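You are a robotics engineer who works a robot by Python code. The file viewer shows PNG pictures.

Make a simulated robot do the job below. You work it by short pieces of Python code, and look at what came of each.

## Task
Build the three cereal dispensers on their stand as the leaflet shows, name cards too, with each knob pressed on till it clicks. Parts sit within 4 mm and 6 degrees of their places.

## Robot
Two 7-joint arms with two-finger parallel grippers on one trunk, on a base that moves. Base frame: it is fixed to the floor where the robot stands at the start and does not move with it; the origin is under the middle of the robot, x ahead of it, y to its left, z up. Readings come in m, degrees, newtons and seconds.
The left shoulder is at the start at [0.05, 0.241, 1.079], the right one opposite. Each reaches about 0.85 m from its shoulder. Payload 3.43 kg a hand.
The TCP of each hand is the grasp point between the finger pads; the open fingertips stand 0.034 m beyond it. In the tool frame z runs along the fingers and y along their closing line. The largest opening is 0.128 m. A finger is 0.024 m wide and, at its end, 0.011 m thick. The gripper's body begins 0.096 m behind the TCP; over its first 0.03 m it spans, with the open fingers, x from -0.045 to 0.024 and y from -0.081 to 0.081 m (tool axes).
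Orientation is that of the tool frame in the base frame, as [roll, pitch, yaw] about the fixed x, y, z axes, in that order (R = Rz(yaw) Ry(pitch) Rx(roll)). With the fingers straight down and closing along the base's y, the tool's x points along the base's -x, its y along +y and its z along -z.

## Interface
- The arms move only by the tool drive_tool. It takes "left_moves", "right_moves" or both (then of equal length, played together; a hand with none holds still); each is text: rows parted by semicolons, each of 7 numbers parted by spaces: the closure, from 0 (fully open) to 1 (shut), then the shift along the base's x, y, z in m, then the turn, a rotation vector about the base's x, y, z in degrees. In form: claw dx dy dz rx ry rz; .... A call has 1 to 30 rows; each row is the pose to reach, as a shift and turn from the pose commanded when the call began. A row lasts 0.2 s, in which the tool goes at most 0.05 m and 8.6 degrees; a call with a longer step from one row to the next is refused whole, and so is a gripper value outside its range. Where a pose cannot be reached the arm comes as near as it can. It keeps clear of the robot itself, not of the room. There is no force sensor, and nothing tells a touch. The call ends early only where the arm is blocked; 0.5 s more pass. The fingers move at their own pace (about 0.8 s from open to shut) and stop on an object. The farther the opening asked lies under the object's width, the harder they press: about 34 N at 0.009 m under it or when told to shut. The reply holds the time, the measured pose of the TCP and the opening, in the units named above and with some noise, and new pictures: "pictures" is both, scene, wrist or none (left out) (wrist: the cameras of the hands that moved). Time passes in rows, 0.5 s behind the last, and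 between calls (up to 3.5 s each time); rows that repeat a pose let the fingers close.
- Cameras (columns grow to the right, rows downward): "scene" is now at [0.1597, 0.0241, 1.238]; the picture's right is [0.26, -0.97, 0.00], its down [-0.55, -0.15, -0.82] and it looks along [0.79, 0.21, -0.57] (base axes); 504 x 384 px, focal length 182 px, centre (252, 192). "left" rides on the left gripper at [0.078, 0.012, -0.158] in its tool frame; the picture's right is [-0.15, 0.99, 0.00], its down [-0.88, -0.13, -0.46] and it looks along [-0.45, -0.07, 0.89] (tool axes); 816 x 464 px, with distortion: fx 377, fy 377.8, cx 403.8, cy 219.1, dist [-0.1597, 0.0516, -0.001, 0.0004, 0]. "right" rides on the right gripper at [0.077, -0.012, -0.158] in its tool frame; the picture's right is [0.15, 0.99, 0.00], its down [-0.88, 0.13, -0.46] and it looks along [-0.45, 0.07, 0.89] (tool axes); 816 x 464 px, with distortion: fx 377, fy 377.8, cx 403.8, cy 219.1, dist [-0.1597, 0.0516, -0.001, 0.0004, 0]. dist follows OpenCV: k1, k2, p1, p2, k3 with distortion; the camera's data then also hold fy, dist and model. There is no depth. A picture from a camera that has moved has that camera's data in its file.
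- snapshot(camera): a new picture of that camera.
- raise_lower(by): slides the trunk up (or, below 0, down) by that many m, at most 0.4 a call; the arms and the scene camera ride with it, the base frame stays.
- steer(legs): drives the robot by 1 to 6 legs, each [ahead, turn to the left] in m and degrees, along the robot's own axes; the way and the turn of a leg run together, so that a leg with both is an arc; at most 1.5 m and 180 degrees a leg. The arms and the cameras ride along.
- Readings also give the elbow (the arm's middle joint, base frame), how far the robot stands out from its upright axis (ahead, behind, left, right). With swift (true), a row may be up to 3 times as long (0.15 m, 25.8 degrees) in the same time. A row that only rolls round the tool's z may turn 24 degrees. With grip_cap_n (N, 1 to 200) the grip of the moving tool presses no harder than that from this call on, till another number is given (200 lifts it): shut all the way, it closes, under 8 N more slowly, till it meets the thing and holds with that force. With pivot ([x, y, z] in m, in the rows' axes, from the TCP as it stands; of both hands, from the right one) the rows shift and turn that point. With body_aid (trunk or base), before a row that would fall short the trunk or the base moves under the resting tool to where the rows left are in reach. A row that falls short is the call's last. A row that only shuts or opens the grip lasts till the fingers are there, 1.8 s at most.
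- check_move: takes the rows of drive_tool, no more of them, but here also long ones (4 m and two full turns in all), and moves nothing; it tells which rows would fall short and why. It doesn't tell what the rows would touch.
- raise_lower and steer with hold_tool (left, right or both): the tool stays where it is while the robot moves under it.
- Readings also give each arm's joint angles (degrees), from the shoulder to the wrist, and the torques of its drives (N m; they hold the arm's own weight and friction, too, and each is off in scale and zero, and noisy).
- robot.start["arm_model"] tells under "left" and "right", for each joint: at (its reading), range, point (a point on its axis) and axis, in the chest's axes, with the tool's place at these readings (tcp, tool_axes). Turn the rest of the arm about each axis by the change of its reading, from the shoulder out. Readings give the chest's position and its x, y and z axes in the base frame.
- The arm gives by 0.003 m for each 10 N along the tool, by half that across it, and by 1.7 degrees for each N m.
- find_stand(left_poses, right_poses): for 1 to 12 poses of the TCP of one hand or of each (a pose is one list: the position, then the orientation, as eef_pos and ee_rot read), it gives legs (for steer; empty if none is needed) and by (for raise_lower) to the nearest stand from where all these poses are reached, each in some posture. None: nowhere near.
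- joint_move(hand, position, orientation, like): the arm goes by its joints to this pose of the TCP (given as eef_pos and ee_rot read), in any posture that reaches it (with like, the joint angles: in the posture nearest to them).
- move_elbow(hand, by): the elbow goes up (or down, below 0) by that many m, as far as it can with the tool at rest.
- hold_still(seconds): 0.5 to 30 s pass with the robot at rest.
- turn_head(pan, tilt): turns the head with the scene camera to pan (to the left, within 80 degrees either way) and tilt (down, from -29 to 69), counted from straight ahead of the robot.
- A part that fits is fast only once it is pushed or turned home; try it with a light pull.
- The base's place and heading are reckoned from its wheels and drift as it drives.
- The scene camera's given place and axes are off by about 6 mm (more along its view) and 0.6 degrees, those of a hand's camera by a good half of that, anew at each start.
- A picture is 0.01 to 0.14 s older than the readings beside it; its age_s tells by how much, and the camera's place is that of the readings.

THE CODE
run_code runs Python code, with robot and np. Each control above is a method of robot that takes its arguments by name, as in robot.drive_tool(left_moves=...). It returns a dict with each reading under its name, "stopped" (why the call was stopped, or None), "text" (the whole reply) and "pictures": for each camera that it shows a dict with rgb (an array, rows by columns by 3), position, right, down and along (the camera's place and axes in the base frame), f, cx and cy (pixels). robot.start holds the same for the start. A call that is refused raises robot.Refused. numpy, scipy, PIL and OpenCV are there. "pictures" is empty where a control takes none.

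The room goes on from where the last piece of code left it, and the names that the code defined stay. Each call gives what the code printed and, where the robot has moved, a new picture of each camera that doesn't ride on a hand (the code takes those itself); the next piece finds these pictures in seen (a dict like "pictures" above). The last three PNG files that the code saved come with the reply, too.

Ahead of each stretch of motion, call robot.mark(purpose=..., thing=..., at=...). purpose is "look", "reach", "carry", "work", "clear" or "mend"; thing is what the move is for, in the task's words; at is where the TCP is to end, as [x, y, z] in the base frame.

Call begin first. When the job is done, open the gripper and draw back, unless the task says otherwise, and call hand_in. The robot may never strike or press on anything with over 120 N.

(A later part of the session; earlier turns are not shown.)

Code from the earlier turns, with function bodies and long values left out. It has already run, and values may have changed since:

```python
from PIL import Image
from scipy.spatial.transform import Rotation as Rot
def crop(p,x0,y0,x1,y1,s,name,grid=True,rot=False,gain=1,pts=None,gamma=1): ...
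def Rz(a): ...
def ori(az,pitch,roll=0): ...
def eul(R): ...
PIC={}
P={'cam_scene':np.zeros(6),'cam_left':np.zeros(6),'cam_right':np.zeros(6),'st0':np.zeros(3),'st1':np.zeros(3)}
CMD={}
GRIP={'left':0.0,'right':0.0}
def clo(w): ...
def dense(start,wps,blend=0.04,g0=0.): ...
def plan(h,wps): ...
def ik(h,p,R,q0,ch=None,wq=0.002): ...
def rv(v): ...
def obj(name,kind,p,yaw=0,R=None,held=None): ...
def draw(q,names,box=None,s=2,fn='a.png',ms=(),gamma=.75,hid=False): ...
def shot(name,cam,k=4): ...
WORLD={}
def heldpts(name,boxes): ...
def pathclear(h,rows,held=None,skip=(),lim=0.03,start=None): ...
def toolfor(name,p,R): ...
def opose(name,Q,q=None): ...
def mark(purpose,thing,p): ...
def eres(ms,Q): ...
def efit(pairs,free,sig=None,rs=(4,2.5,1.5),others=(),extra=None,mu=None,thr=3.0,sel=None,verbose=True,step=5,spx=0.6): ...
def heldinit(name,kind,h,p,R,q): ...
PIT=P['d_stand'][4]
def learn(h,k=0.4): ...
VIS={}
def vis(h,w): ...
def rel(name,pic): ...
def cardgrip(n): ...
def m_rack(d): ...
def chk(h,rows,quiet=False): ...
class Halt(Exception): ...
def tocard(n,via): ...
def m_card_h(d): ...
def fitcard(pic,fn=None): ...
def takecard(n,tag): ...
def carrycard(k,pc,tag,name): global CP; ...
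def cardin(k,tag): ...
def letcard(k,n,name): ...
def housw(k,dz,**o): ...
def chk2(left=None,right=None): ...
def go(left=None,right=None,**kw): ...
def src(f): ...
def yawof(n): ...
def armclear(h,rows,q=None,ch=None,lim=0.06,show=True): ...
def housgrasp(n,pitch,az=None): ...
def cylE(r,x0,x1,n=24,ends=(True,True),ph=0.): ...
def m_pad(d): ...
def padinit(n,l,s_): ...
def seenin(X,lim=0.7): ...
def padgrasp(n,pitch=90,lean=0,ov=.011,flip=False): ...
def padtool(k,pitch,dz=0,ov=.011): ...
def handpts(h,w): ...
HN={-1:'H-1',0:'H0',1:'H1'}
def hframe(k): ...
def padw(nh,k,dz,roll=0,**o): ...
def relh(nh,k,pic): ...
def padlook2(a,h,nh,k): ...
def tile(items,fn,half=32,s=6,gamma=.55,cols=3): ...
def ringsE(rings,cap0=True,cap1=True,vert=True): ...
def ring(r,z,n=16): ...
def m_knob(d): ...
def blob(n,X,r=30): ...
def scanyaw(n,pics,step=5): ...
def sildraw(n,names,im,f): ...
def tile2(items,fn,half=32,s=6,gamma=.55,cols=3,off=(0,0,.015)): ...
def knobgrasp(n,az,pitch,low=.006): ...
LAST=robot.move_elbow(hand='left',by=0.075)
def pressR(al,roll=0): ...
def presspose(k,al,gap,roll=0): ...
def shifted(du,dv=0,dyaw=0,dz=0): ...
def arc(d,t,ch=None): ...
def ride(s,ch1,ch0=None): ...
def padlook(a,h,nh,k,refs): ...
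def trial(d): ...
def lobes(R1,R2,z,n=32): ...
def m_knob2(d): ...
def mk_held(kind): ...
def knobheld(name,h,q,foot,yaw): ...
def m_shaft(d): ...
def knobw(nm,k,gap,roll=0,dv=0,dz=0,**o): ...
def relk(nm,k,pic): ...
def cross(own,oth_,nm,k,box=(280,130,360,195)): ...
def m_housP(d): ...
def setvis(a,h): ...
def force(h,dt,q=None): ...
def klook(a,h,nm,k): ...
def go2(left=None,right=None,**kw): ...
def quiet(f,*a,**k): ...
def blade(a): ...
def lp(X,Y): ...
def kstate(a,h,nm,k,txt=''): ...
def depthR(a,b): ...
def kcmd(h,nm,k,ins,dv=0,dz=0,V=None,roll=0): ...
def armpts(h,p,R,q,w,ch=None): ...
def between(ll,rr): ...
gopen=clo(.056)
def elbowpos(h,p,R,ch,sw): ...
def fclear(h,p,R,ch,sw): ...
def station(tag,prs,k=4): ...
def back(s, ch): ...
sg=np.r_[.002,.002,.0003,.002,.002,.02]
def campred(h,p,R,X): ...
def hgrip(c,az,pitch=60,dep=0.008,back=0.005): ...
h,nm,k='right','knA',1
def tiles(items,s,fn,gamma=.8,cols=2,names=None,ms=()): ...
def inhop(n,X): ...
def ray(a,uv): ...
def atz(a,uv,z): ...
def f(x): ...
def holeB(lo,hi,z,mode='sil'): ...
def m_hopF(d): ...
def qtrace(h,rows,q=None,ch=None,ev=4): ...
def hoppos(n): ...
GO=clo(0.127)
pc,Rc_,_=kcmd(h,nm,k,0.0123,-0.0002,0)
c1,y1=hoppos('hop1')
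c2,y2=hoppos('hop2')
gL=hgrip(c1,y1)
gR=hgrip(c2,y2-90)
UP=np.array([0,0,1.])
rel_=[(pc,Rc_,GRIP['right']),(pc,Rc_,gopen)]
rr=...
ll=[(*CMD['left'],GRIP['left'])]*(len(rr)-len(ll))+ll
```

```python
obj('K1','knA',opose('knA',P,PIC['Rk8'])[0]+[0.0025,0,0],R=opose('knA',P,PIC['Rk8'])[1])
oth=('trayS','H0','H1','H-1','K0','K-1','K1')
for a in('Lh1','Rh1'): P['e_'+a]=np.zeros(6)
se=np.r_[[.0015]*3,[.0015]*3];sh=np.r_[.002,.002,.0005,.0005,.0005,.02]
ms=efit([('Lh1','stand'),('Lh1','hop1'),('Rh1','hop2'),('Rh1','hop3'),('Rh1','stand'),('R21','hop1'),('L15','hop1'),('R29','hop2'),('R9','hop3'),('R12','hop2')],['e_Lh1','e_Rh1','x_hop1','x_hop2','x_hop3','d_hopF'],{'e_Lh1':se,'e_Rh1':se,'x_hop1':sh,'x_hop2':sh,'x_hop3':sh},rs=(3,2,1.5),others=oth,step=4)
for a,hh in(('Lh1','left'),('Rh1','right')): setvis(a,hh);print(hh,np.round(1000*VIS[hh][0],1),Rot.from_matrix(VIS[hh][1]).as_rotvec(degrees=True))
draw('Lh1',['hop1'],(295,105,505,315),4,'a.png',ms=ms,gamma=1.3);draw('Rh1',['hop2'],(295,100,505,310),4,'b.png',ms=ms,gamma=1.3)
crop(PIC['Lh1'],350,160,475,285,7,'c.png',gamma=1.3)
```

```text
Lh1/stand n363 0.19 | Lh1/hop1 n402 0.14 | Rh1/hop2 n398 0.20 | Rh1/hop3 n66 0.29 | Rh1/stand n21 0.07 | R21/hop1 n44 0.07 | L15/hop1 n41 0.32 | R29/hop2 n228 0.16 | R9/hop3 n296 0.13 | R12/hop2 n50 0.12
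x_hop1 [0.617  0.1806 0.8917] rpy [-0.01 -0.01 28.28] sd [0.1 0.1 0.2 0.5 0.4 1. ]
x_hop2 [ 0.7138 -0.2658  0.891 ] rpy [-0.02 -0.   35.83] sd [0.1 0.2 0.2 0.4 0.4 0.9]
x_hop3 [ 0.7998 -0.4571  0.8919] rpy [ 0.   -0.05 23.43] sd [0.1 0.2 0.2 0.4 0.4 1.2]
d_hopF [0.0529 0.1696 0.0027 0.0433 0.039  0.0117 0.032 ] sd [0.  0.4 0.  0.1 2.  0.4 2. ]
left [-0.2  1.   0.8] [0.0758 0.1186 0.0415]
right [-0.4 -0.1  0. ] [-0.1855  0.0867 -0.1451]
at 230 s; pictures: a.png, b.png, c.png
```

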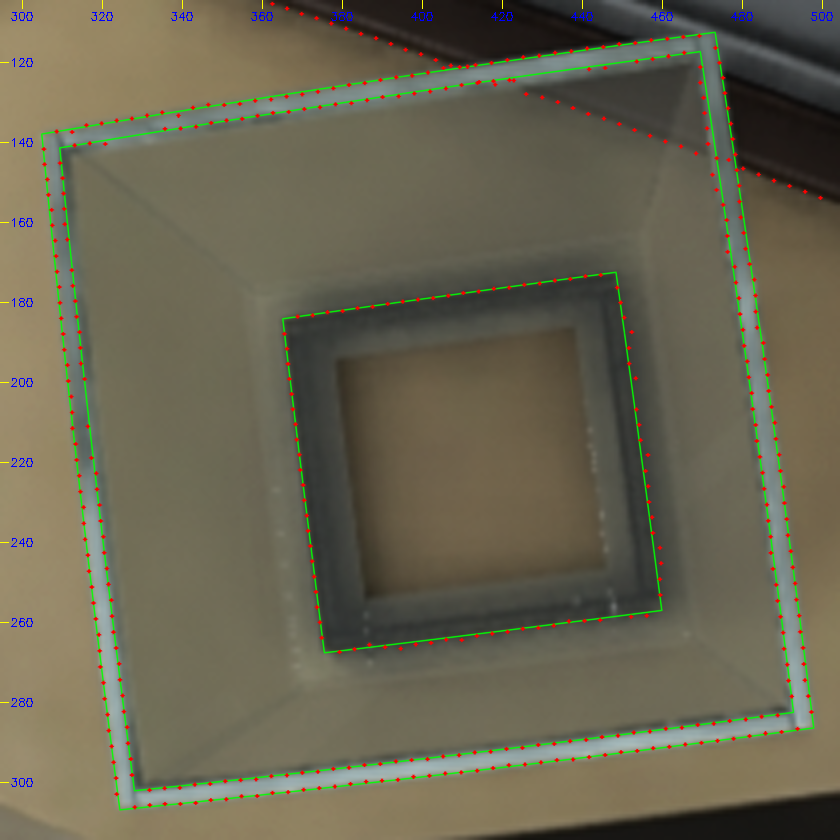

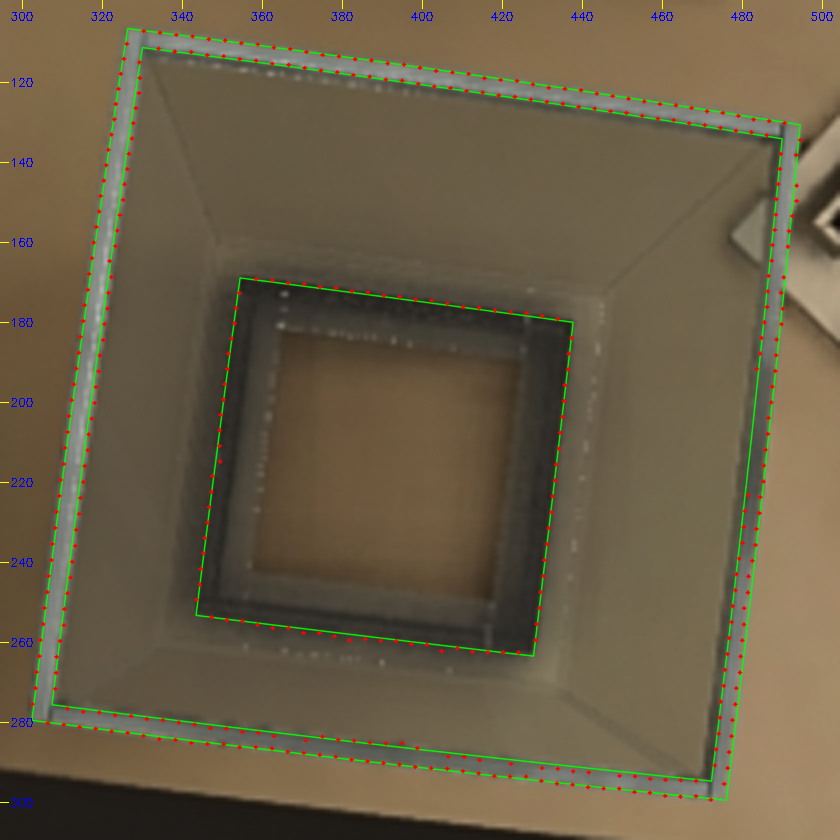

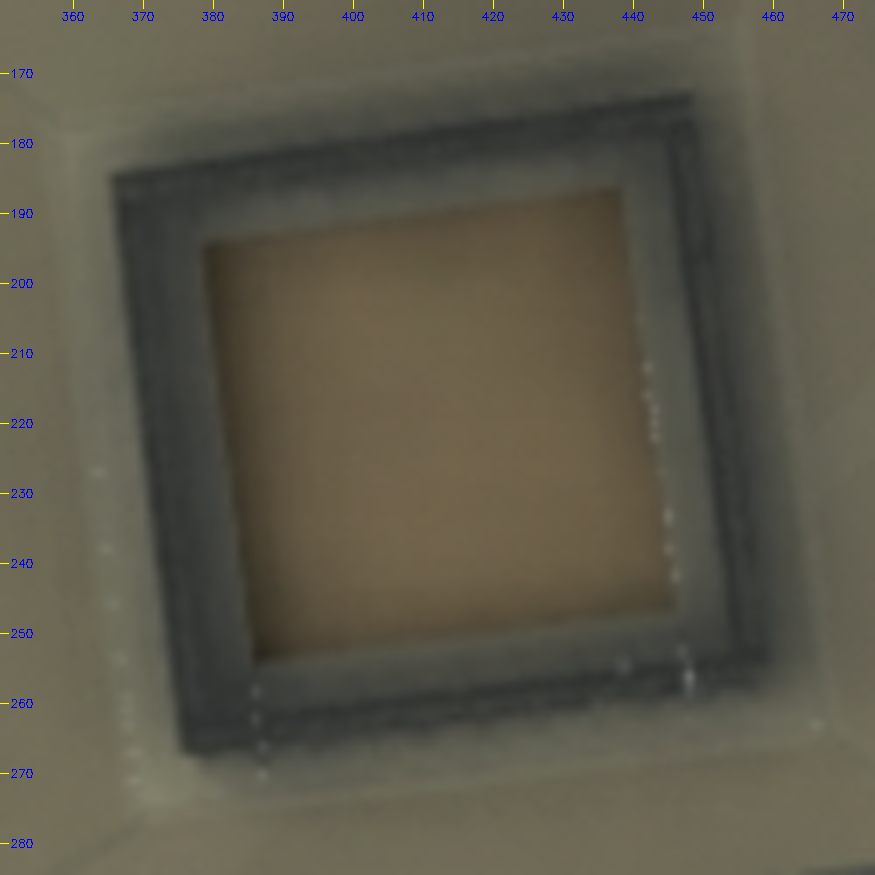

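```python
for hh in('left','right'): learn(hh,0.5)
c1,y1=hoppos('hop1');c2,y2=hoppos('hop2')
gL=vis('left',hgrip(c1,y1));gR=vis('right',hgrip(c2,y2-90))
ll=plan('left',[(gL[0]+0.012*UP,gL[1],dict(v=.02)),(gL[0],gL[1],dict(v=.012))]);rr=plan('right',[(gR[0]+0.012*UP,gR[1],dict(v=.02)),(gR[0],gR[1],dict(v=.012))])
GH=clo(0.097)
mark('reach','hoppers',gR[0])
go(left=ll+[(gL[0],gL[1],GH)],right=rr+[(gR[0],gR[1],GH)])
shot('Rh2','right');shot('Lh2','left')
draw('Rh2',['hop2'],s=1.5,fn='b.png');draw('Lh2',['hop1','stand'],s=1.5,fn='a.png')
```

```text
left at [0.6098 0.1753 0.8811] err mm [-3.  -1.9 -1.7] deg [ 0.15 -0.12  0.07] w 0.1056 
   q [89.1, 3.9, -104.6, 103.3, 58.5, -89.9, -61.1] tq [13.93, -0.42, 5.47, 1.25, -0.75, -0.39, -0.2] elbow [0.4724 0.4054 1.1605] chest z 1.1693 stopped: None
right at [ 0.7116 -0.2642  0.8816] err mm [ 0.3 -2.4 -1.4] deg [-0.17  0.04  0.08] w 0.1061 
   q [97.9, 71.4, -114.8, 111.5, 57.1, -83.5, -66.7] tq [7.72, -1.11, 5.1, 0.2, -0.46, -0.26, 0.22] elbow [ 0.4541 -0.3873  1.175 ] chest z 1.1693 stopped: None
at 232 s; pictures: scene, b.png, a.png
```

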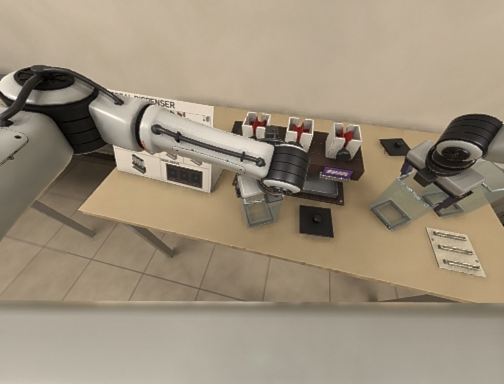

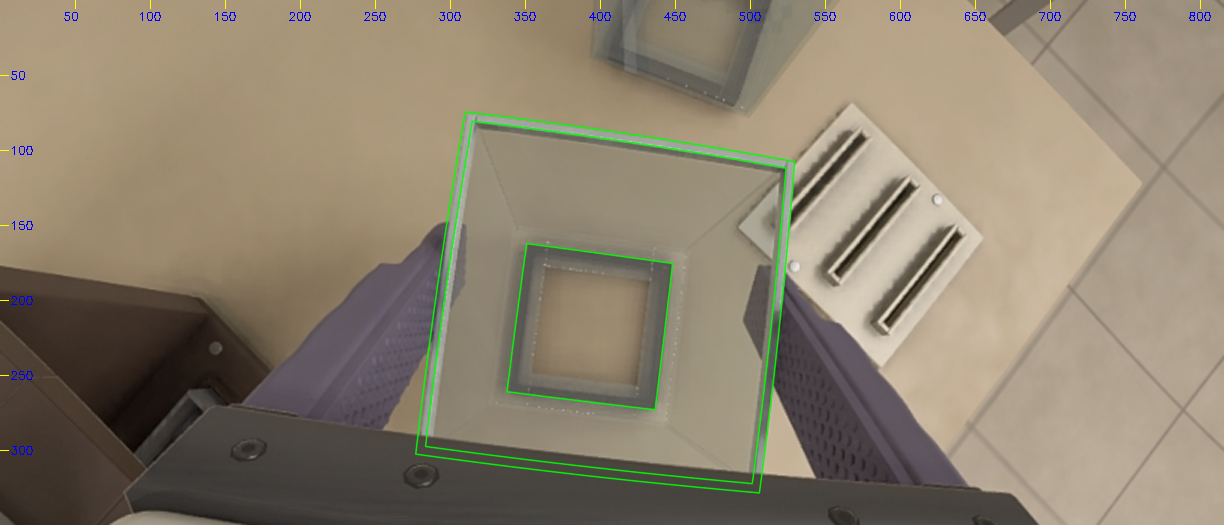

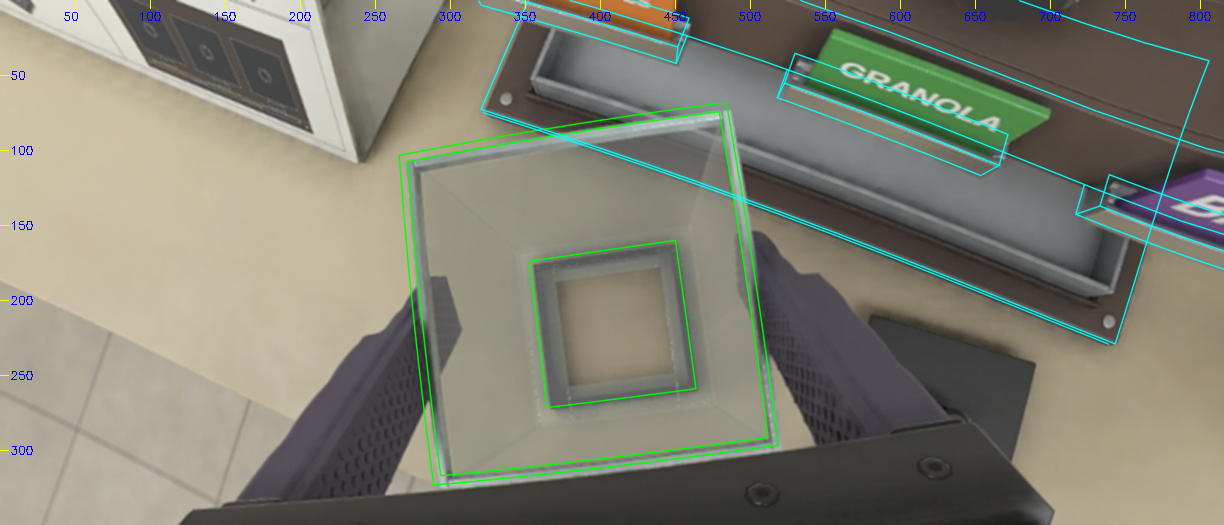

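```python
def holdfit(nm,a,rs=(6,4,2.5,1.5),sig=None,step=4,**kw):
    x0=P['x_'+nm].copy()
    ms=efit([(a,nm)],['x_'+nm],{'x_'+nm:np.r_[[.003]*3,[.02]*3] if sig is None else sig},rs=rs,others=(),step=step,verbose=False,**kw)
    r=eres(ms,P)[0];d=Rot.from_matrix(rv(P['x_'+nm][3:])@rv(x0[3:]).T).as_rotvec(degrees=True)
    print(nm,'in tool',np.round(1000*P['x_'+nm][:3],1),'moved',np.round(1000*(P['x_'+nm]-x0)[:3],1),'turned',np.round(d,2),'n',len(r),'res %.2f'%np.median(np.abs(r)));return ms
heldinit('hL','hopF','left',c1,Rz(y1),PIC['Lh2']);heldinit('hR','hopF','right',c2,Rz(y2-90),PIC['Rh2'])
m1=holdfit('hL','Lh2');m2=holdfit('hR','Rh2')
for nm,a in(('hL','Lh2'),('hR','Rh2')): p,R=opose(nm,P,PIC[a]);print(p,eul(R))
draw('Lh2',['hL'],(255,60,530,335),3.4,'a.png',ms=m1,gamma=1.2);draw('Rh2',['hR'],(265,60,540,335),3.4,'b.png',ms=m2,gamma=1.2)
HB=(((-.0535,-.0535,-.158),(.0535,.0535,0)),((-.0435,-.0435,-.170),(.0435,.0435,-.158)))
HTOP=0.1696-0.0118
def hopw(nm,k,up,du=0,dv=0,**o):
    p,R=hframe(k);return (*toolfor(nm,p+[du,dv,HTOP+up],Rz(eul(R)[2])),o)
WORLD.pop('hop1');WORLD.pop('hop2')
wL=hopw('hL',1,0.03);wR=hopw('hR',-1,0.03);print(wL[0],wR[0])
pL,RL=CMD['left'];pR,RR=CMD['right']
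ll=plan('left',[(pL+0.03*UP,RL,dict(v=.02)),((0.635,0.205,1.07),ori(12,60)),(wL[0]+[-0.11,0,0.022],wL[1]),(wL[0]+[-0.03,0,0.012],wL[1]),(wL[0],wL[1],dict(v=.015))])
rr=plan('right',[(pR+0.03*UP,RR,dict(v=.02)),((0.70,-0.235,1.07),ori(-28,60)),(wR[0]+[-0.075,-0.10,0.025],ori(-7,60)),(wR[0]+[-0.015,-0.02,0.012],wR[1]),(wR[0],wR[1],dict(v=.015))])
print(len(ll),len(rr))
pathclear('left',ll,(heldpts('hL',HB),.106),lim=.05);pathclear('right',rr,(heldpts('hR',HB),.106),lim=.05);armclear('left',ll);armclear('right',rr);between(ll,rr);print(chk2(ll,rr))
```

```text
hL in tool [13.7 -0.8 -7.3] moved [ 0.8  0.4 -2.6] turned [-0.53 -0.58 -0.2 ] n 247 res 0.28
hR in tool [ 6.6  0.1 -5.3] moved [-0.4  0.9  1.6] turned [ 0.22 -0.03  0.04] n 293 res 0.15
[0.6167 0.1799 0.8943] [-0.5621  0.5798 28.1879]
[ 0.7133 -0.2667  0.8894] [  0.2089   0.0316 -54.09  ]
[0.8066 0.2301 1.132 ] [ 0.8108 -0.0378  1.1373]
12 13
clear: held-table 13mm@0, held-H1 17mm@11, held-K1 26mm@6, held-standbase 29mm@0, held-holders 33mm@3, held-cardO 33mm@4, held-stand 36mm@4, held-cardG 39mm@4, held-trayS 45mm@0
clear: held-table 9mm@0, held-H-1 17mm@12, held-K-1 35mm@12, held-rack 40mm@0
arm left ikerr 0.0 end q [ 106.    4.  -84.   58.   79.  -81. -139.] elbow [0.458 0.409 1.257] | 
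arm right ikerr 0.0 end q [ 116.   44.  -96.   90.   83.  -87. -122.] elbow [ 0.53  -0.28   1.271] | 
between hands mm [200, 203, 210, 222, 226, 224, 218, 207, 187, 159, 132, 115, 104]
True
at 232 s; pictures: scene, a.png, b.png
```

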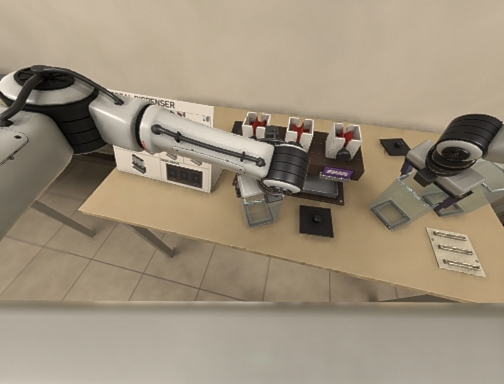

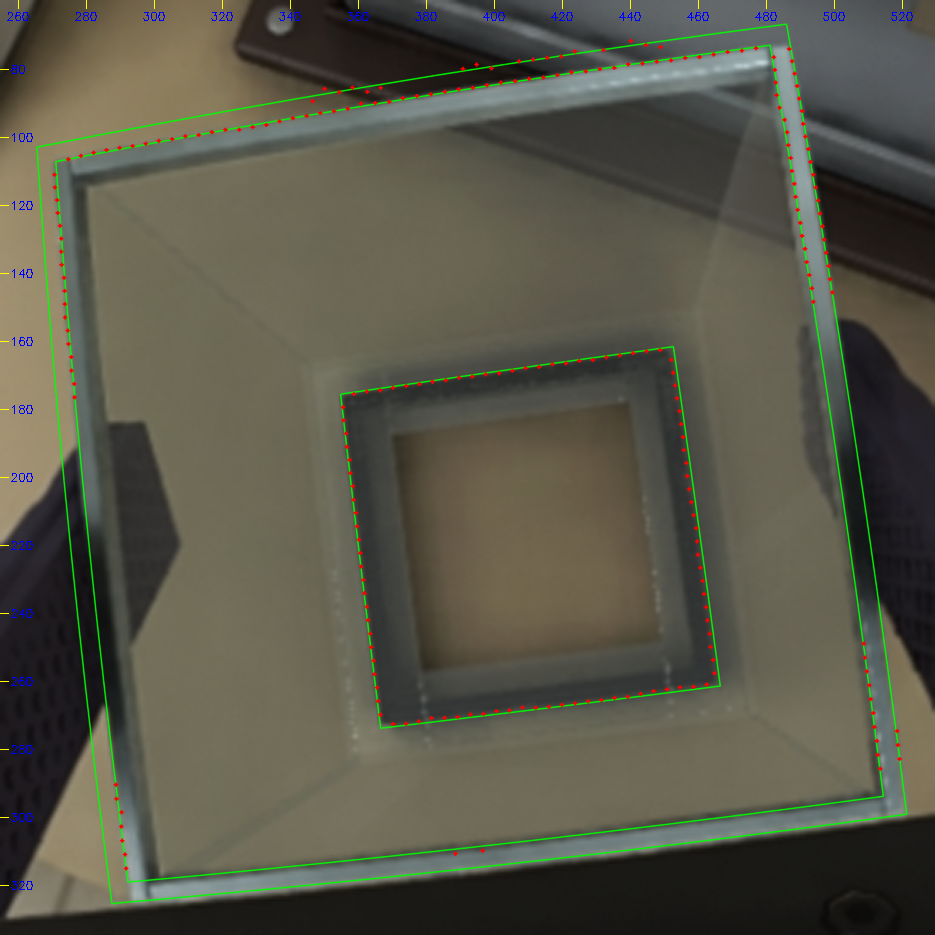

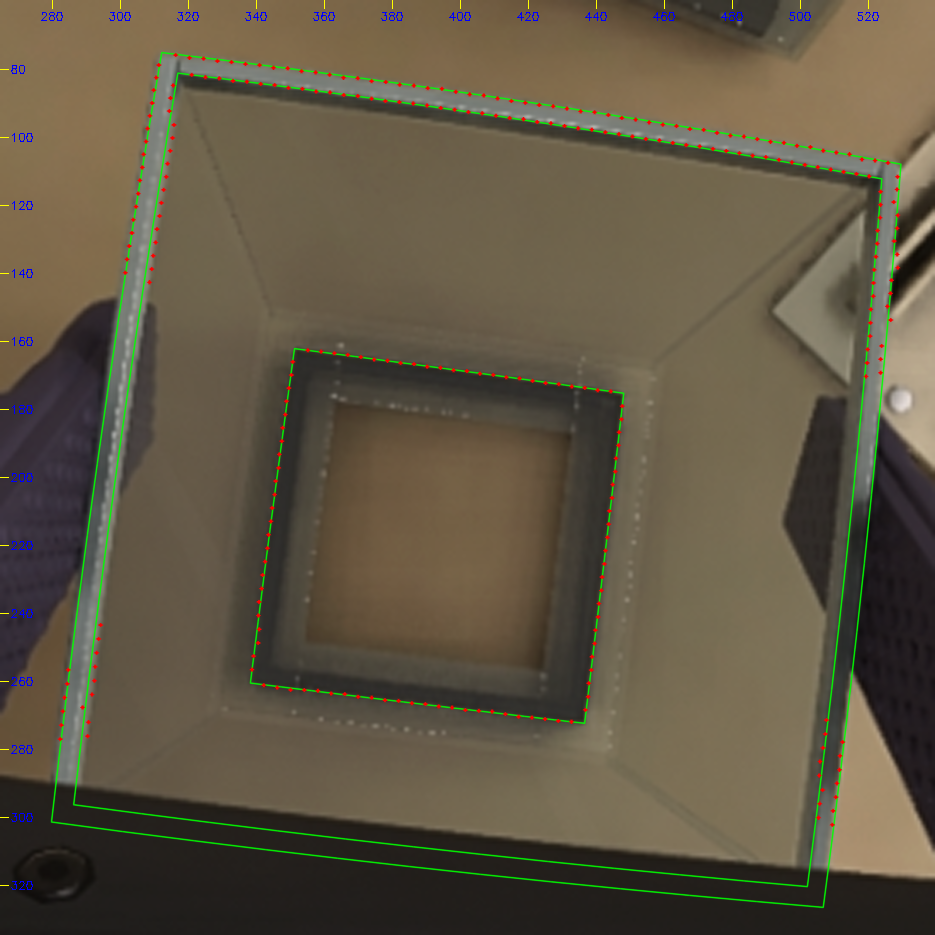

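```python
P['e_Lh2']=np.zeros(6)
efit([('Lh2','stand')],['e_Lh2'],{'e_Lh2':se},rs=(4,2.5,1.5),others=oth);setvis('Lh2','left');print(VIS['left'][0])
heldinit('hL','hopF','left',c1,Rz(y1),PIC['Lh2']);print(P['x_hL'][:3]);P['x_hL'][1]=0
m1=holdfit('hL','Lh2',rs=(2.5,2,1.5))
p,R=opose('hL',P,PIC['Lh2']);print(p,eul(R))
draw('Lh2',['hL'],(255,60,530,335),3.4,'a.png',ms=m1,gamma=1.2)
```

```text
Lh2/stand n279 0.16
[0.0009 0.002  0.0013]
[ 0.0108  0.0001 -0.0044]
hL in tool [10.6  0.2 -4.4] moved [-0.2  0.2  0. ] turned [-0.06  0.    0.02] n 300 res 0.14
[0.6169 0.1805 0.8916] [-0.0403 -0.0024 28.2393]
at 232 s; pictures: a.png
```

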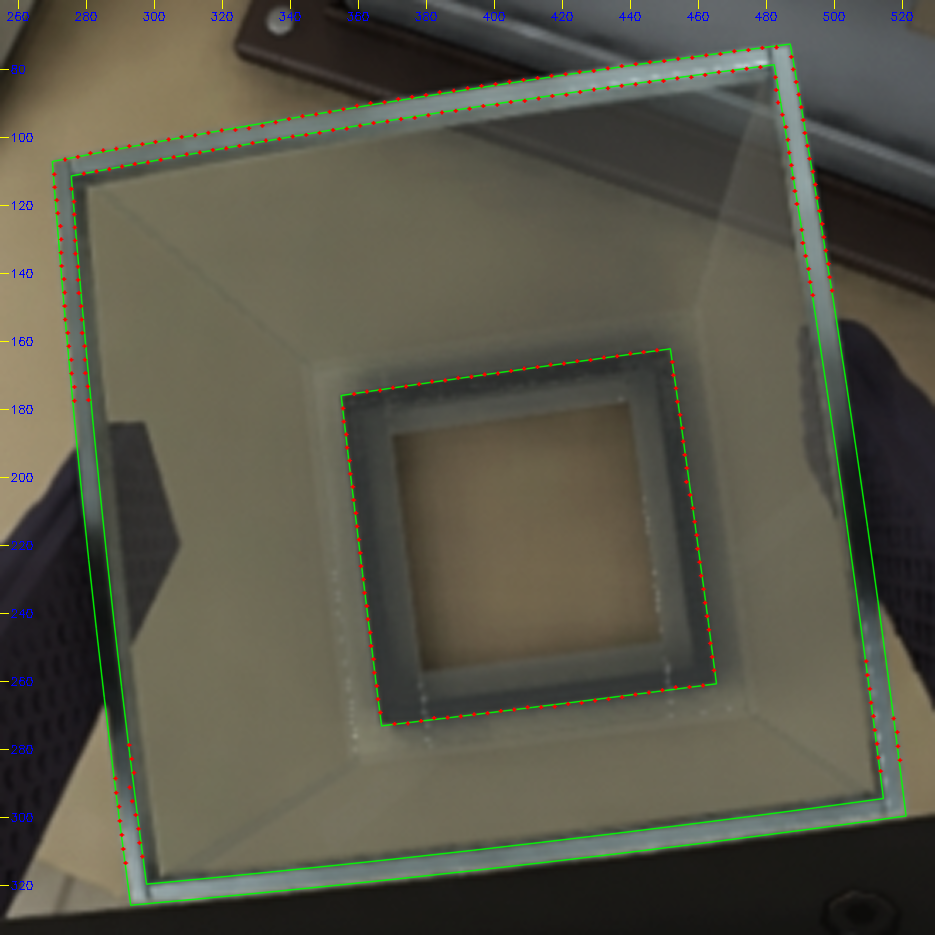

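```python
P['e_Rk9']=P['e_Rk8'].copy();x0=P['x_H1'].copy()
P['x_H1'][0]-=0.001
efit([('Rk9',o) for o in('stand','H0','H-1','H1')],['e_Rk9','x_H1'],{'e_Rk9':se,'x_H1':sg},rs=(4,2.5,1.5),others=oth);print(np.round(1000*(P['x_H1']-x0),1))
wL=hopw('hL',1,0.028);wR=hopw('hR',-1,0.028)
pL,RL=CMD['left'];pR,RR=CMD['right'];V=dict(v=.035,w=6.5)
ll=plan('left',[(pL+0.03*UP,RL,dict(v=.018)),((0.628,0.20,1.08),ori(12,60),V),(wL[0]+[-0.115,0,0.026],wL[1],V),(wL[0]+[-0.03,0,0.014],wL[1],V),(wL[0],wL[1],dict(v=.012))])
rr=plan('right',[(pR+0.03*UP,RR,dict(v=.018)),((0.70,-0.235,1.07),ori(-28,60),V),(wR[0]+[-0.075,-0.10,0.028],ori(-7,60),V),(wR[0]+[-0.015,-0.02,0.014],wR[1],V),(wR[0],wR[1],dict(v=.012))])
print(len(ll),len(rr))
pathclear('left',ll,(heldpts('hL',HB),.106),lim=.04);pathclear('right',rr,(heldpts('hR',HB),.106),lim=.04);between(ll,rr)
mark('carry','hoppers',hopw('hR',-1,0)[0])
go(left=ll,right=rr)
shot('Rh3','right');shot('Lh3','left')
m1=holdfit('hL','Lh3',rs=(2.5,2,1.5));m2=holdfit('hR','Rh3',rs=(2.5,2,1.5))
draw('Rh3',['hR','H-1','H0','stand'],s=1.5,fn='b.png');draw('Lh3',['hL','H1','H0','stand'],s=1.5,fn='a.png')
```

```text
Rk9/stand n263 0.17 | Rk9/H0 n205 0.20 | Rk9/H-1 n66 0.27 | Rk9/H1 n190 0.20
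x_H1 [0.8134 0.2305 0.9576] rpy [ 0.06 -0.05  0.09] sd [0.1 0.1 0.1 1.6 1.4 1.4]
[-1.2 -0.2  0.1  0.7  1.1  2.9]
15 16
clear: held-table 9mm@0, held-H1 16mm@14, held-standbase 27mm@0, held-K1 32mm@14, held-holders 35mm@3
clear: held-table 7mm@0, held-H-1 15mm@15, held-K-1 33mm@15, held-rack 40mm@0
between hands mm [200, 201, 205, 211, 220, 223, 221, 218, 214, 204, 187, 164, 141, 124, 114, 106]
left at [0.807  0.231  1.1339] err mm [ 0.6  0.3 -0.4] deg [-0.05 -0.04  0.11] w 0.1056 
   q [105.8, 4.6, -83.2, 57.6, 79.2, -82.1, -138.8] tq [19.17, 0.89, 5.55, 0.41, -0.69, 0.58, -0.17] elbow [0.4577 0.4083 1.2573] chest z 1.1705 stopped: None
right at [ 0.8141 -0.0401  1.1341] err mm [ 3.3 -2.3 -1.2] deg [ 0.07  0.04 -0.23] w 0.1057 
   q [116.7, 44.4, -97.4, 90.0, 83.5, -85.4, -122.2] tq [12.41, -1.19, 6.22, -1.58, -0.7, 0.34, 0.17] elbow [ 0.5301 -0.2864  1.2737] chest z 1.1705 stopped: None
hL in tool [10.7  0.2 -4.3] moved [0.1 0.1 0.1] turned [ 0.12  0.03 -0.05] n 288 res 0.14
hR in tool [ 6.5 -0.4 -6.2] moved [-0.1 -0.5 -1. ] turned [-0.19  0.2  -0.04] n 282 res 0.10
at 236 s; pictures: scene, b.png, a.png
```

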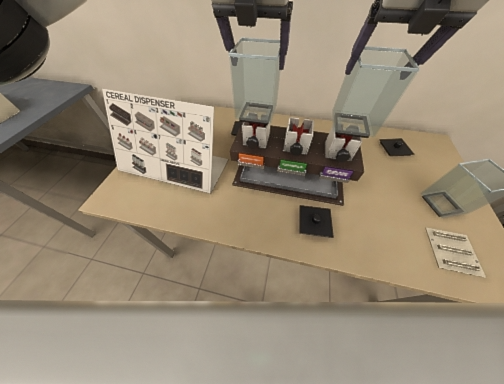

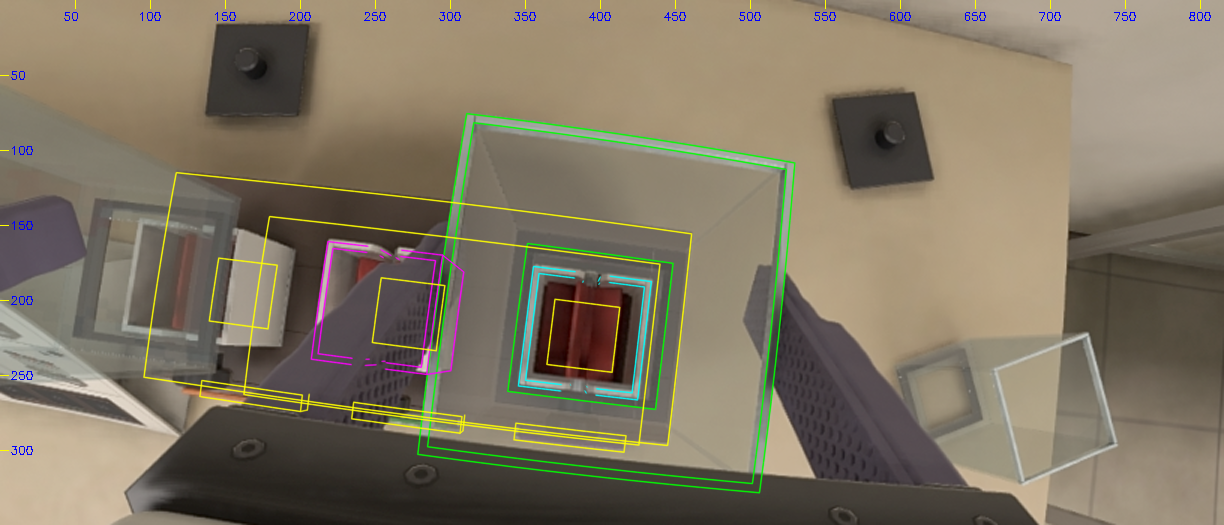

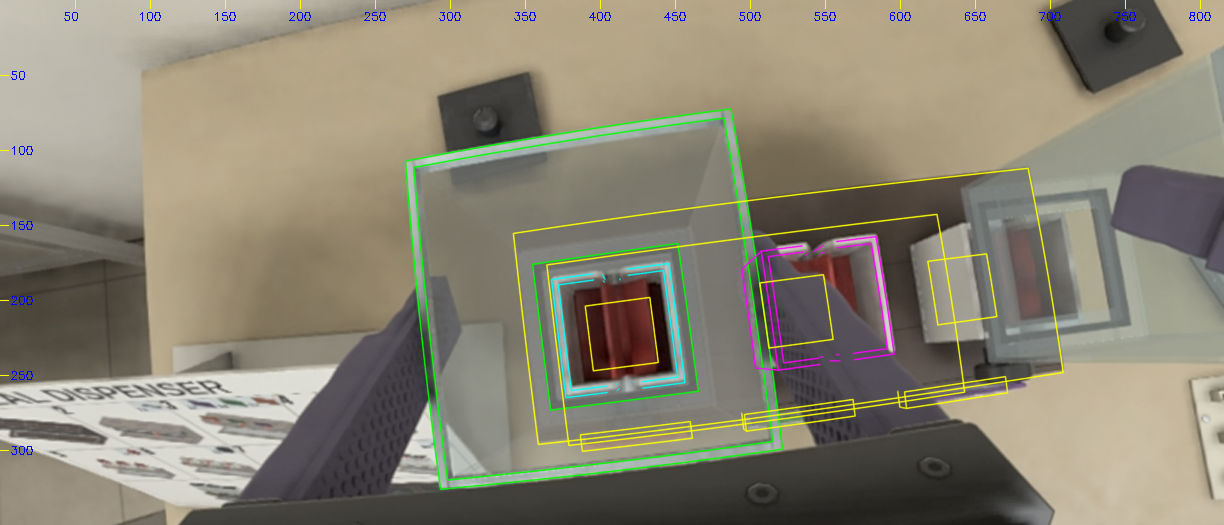

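```python
def hstate(a,h,nm,k,refs=None,new=True,rs=(4,2.5,1.5),e0=None,txt=''):
    if new: shot(a,h)
    P['e_'+a]=np.zeros(6) if e0 is None else e0.copy()
    quiet(holdfit,nm,a,rs=(2.5,2,1.5))
    refs=refs or ['stand']+[HN[j] for j in(-1,0,1)]
    ms=efit([(a,o) for o in refs],['e_'+a],{'e_'+a:np.r_[[.002]*3,[.002]*3]},rs=rs,others=oth,step=3,thr=3.5,verbose=False);setvis(a,h)
    p,R=opose(nm,P,PIC[a]);hp,hR=hframe(k);b=p+R@[0,0,-HTOP]
    print(txt,nm,'floor vs housing top mm',np.round(1000*(b-hp),1),'rpy',np.round(eul(R)-[0,0,eul(hR)[2]],2),'vis',np.round(1000*VIS[h][0],1),'in tool',np.round(1000*P['x_'+nm][:3],1),'|',' '.join('%s n%d %.2f'%(m['name'],len(x),np.median(np.abs(x))) for m,x in zip(ms,eres(ms,P))))
    return b-hp,R,ms
bL,RhL,m1=hstate('Lh3','left','hL',1,new=False);bR,RhR,m2=hstate('Rh3','right','hR',-1,new=False)
draw('Lh3',['hL','H1'],(345,150,475,285),7,'a.png',ms=m1,gamma=.9);draw('Rh3',['hR','H-1'],(328,150,458,285),7,'b.png',ms=m2,gamma=.9)
for nm,a in(('hL','Lh3'),('hR','Rh3')): p,R=opose(nm,P,PIC[a]);obj(nm+'w','hopF',p,R=R)
draw('Lh3',['hRw','H-1'],(600,105,770,265),4,'t1.png');draw('Rh3',['hLw','H1'],(35,110,205,270),4,'t2.png')
Image.fromarray(np.hstack([np.array(Image.open(f)) for f in('t1.png','t2.png')])).save('c.png')
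import os
for f in('a.png','b.png','c.png'): Image.open(f).copy().save(f)
```

```text
hL floor vs housing top mm [-0.9  0.9 28.1] rpy [ 0.1  -0.13  0.24] vis [-1.9  0.3  0.5] in tool [10.7  0.2 -4.3] | stand n152 0.11 H-1 n148 0.20 H0 n38 0.22 H1 n176 0.18
 hR floor vs housing top mm [ 1.9 -1.7 27.4] rpy [-0.08 -0.1  -0.22] vis [-1.1  0.3 -0.1] in tool [ 6.5 -0.4 -6.2] | stand n186 0.14 H-1 n176 0.17 H0 n48 0.24 H1 n141 0.17
at 236 s; pictures: a.png, b.png, c.png
```

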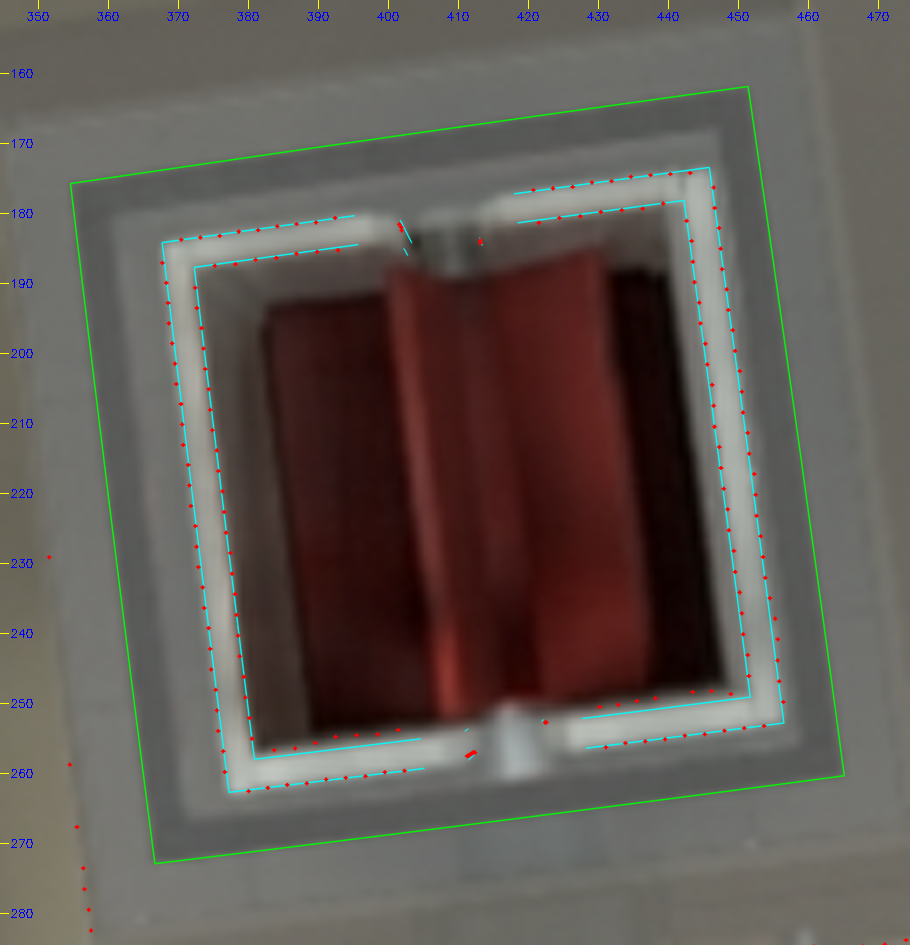

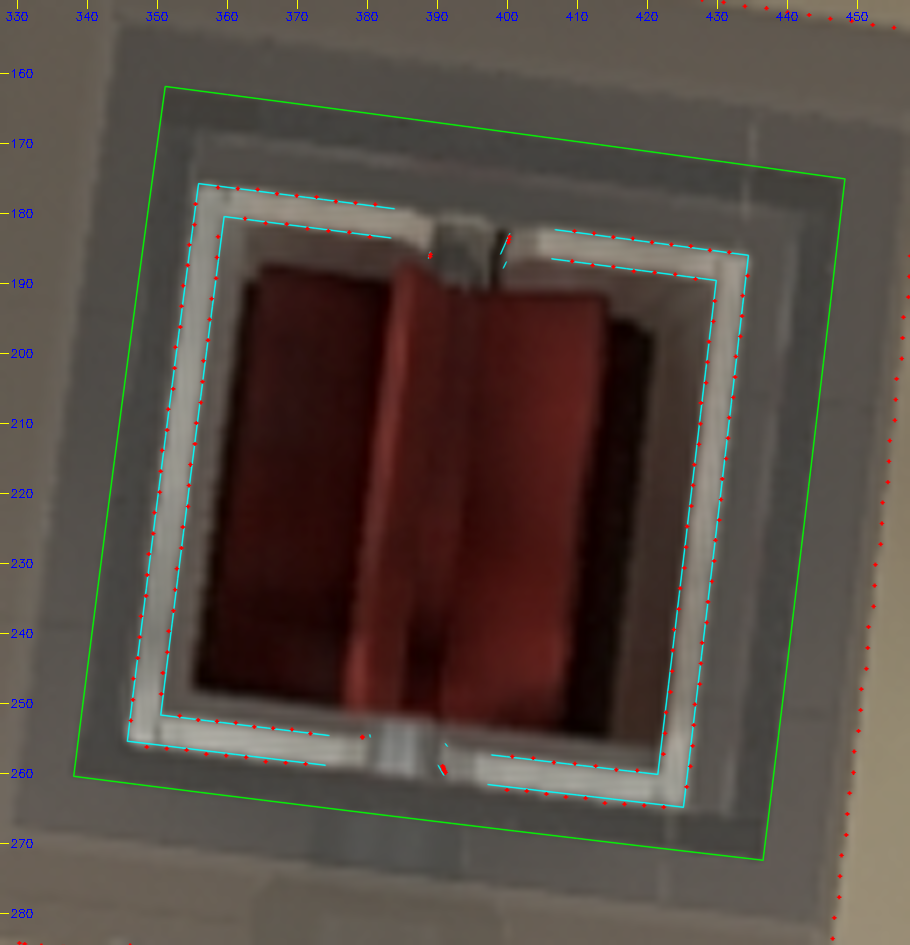

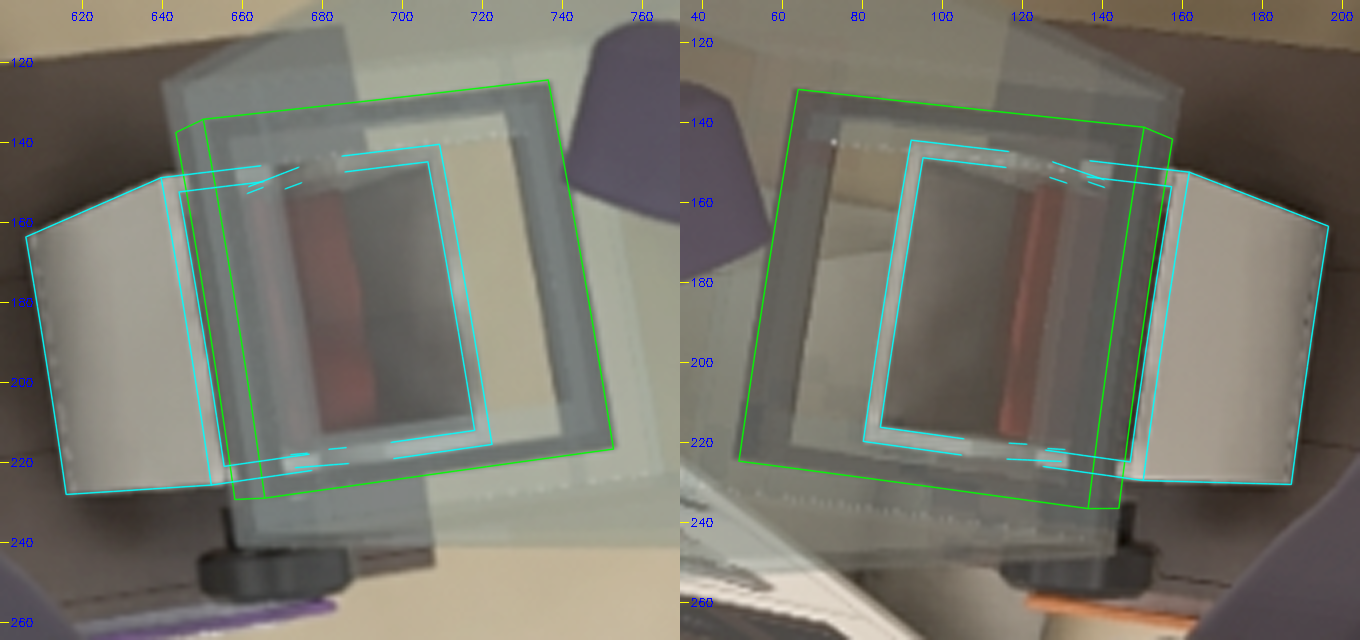

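```python
def hcorr(h,nm,k,b,Rh,up,g=0.8,gr=0.7):
    "pose to command so that the hopper's floor centre comes to 'up' over the housing top"
    p,R=CMD[h];yaw=eul(hframe(k)[1])[2]
    dR=rv(gr*Rot.from_matrix(Rz(yaw)@Rh.T).as_rotvec());x=P['x_'+nm];bl=x[:3]+rv(x[3:])@[0,0,-HTOP]
    B0=p+R@bl;B1=B0+[-g*b[0],-g*b[1],up-b[2]];R1=dR@R
    return B1-R1@bl,R1
a=hcorr('left','hL',1,bL,RhL,0.015);b=hcorr('right','hR',-1,bR,RhR,0.015)
go(left=plan('left',[(*a,dict(n=2))]),right=plan('right',[(*b,dict(n=2))]))
tqL,tqR=[np.array(LAST[h+'_joint torques']) for h in('left','right')]
bL,RhL,m1=hstate('Lh4','left','hL',1);bR,RhR,m2=hstate('Rh4','right','hR',-1)
draw('Lh4',[],(345,150,475,285),5,'t1.png',gamma=.9);draw('Rh4',[],(328,150,458,285),5,'t2.png',gamma=.9)
def side(fs,fn): Image.fromarray(np.hstack([np.array(Image.open(f)) for f in fs])).save(fn);[os.remove(f) for f in fs]
side(('t1.png','t2.png'),'a.png')
```

```text
left at [0.8082 0.2298 1.1215] err mm [ 0.9 -0.4  0.3] deg [ 0.04 -0.08 -0.21] w 0.1056 
   q [104.4, 5.2, -83.5, 58.7, 78.4, -81.1, -138.7] tq [19.08, 0.54, 5.51, 0.2, -0.69, 0.59, -0.14] elbow [0.4606 0.4069 1.2502] chest z 1.1705 stopped: None
right at [ 0.8112 -0.0395  1.1213] err mm [ 1.8 -3.  -1.6] deg [-0.    0.1   0.02] w 0.1057 
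   q [115.6, 45.0, -97.7, 91.8, 82.7, -84.4, -121.4] tq [12.01, -1.47, 6.34, -2.21, -0.73, 0.34, 0.18] elbow [ 0.533  -0.2874  1.2688] chest z 1.1705 stopped: None
 hL floor vs housing top mm [ 0.5  1.1 14.6] rpy [ 0.11 -0.1  -0.25] vis [-1.6  1.9 -0.6] in tool [10.7  0.3 -4.3] | stand n189 0.13 H-1 n142 0.13 H0 n43 0.20 H1 n134 0.14
 hR floor vs housing top mm [-0.6  0.8 16.4] rpy [-0.17 -0.01  0.27] vis [-0.5  2.5  1.6] in tool [ 6.5 -0.4 -6.2] | stand n201 0.11 H-1 n134 0.21 H0 n51 0.36 H1 n135 0.28
at 237 s; pictures: scene, a.png
```

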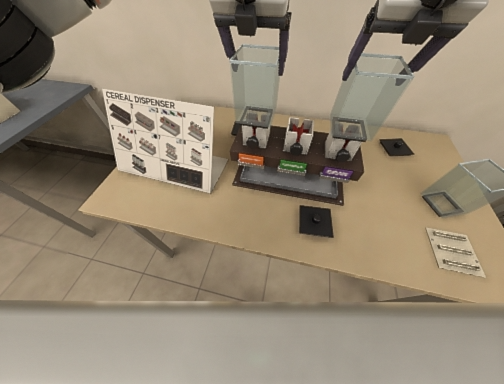

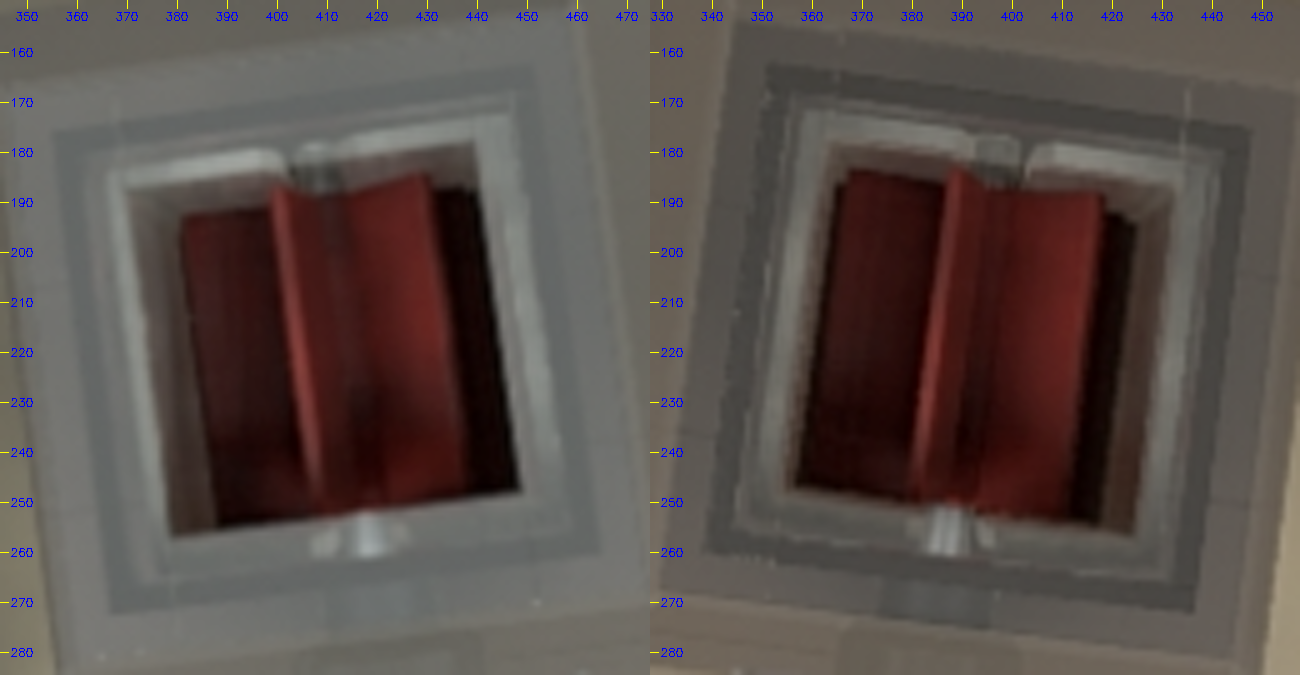

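```python
for a,hh,nm,k_ in(('Lh4','left','hL',1),('Rh4','right','hR',-1)):
    for refs in(['stand'],['stand','H0',HN[-k_]],[HN[k_],'stand']):
        r=hstate(a,hh,nm,k_,refs=refs,new=False,e0=P['e_'+a[:2]+'3'],txt=str(refs))
bL,RhL,m1=hstate('Lh4','left','hL',1,refs=['stand','H0'],new=False,e0=P['e_Lh3']);bR,RhR,m2=hstate('Rh4','right','hR',-1,refs=['stand','H0'],new=False,e0=P['e_Rh3'])
draw('Lh4',['hL','H1'],(345,150,475,285),5,'t1.png',gamma=.9);draw('Rh4',['hR','H-1'],(328,150,458,285),5,'t2.png',gamma=.9);side(('t1.png','t2.png'),'a.png')
draw('Lh4',['H0','H-1','stand'],(320,90,780,310),3,'b.png',ms=m1);draw('Rh4',['H0','H1','stand'],(30,90,490,310),3,'c.png',ms=m2)
```

```text
['stand'] hL floor vs housing top mm [ 0.7  1.2 14.8] rpy [ 0.15 -0.02 -0.21] vis [-1.3  1.8 -0.4] in tool [10.7  0.3 -4.3] | stand n193 0.10
['stand', 'H0', 'H-1'] hL floor vs housing top mm [ 0.4  1.3 14.9] rpy [ 0.13 -0.13 -0.23] vis [-1.9  1.9 -0.3] in tool [10.7  0.3 -4.3] | stand n191 0.14 H0 n43 0.19 H-1 n142 0.12
['H1', 'stand'] hL floor vs housing top mm [ 0.7  1.2 14.4] rpy [ 0.1  -0.02 -0.2 ] vis [-1.3  1.9 -0.8] in tool [10.7  0.3 -4.3] | H1 n133 0.15 stand n189 0.09
['stand'] hR floor vs housing top mm [-0.5  0.5 15.4] rpy [-0.12 -0.03  0.24] vis [-0.5  2.1  0.6] in tool [ 6.5 -0.4 -6.2] | stand n208 0.09
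['stand', 'H0', 'H1'] hR floor vs housing top mm [-0.7  0.6 16.1] rpy [-0.1  -0.07  0.25] vis [-0.8  2.1  1.3] in tool [ 6.5 -0.4 -6.2] | stand n201 0.09 H0 n52 0.27 H1 n133 0.26
['H-1', 'stand'] hR floor vs housing top mm [-0.4  0.8 16.1] rpy [-0.19  0.04  0.25] vis [-0.2  2.5  1.3] in tool [ 6.5 -0.4 -6.2] | H-1 n130 0.23 stand n208 0.11
 hL floor vs housing top mm [ 0.5  1.2 14.7] rpy [ 0.14 -0.09 -0.2 ] vis [-1.7  1.8 -0.5] in tool [10.7  0.3 -4.3] | stand n192 0.11 H0 n43 0.20
 hR floor vs housing top mm [-0.6  0.4 15.2] rpy [-0.09 -0.07  0.24] vis [-0.7  1.9  0.4] in tool [ 6.5 -0.4 -6.2] | stand n208 0.09 H0 n51 0.12
at 237 s; pictures: a.png, b.png, c.png
```

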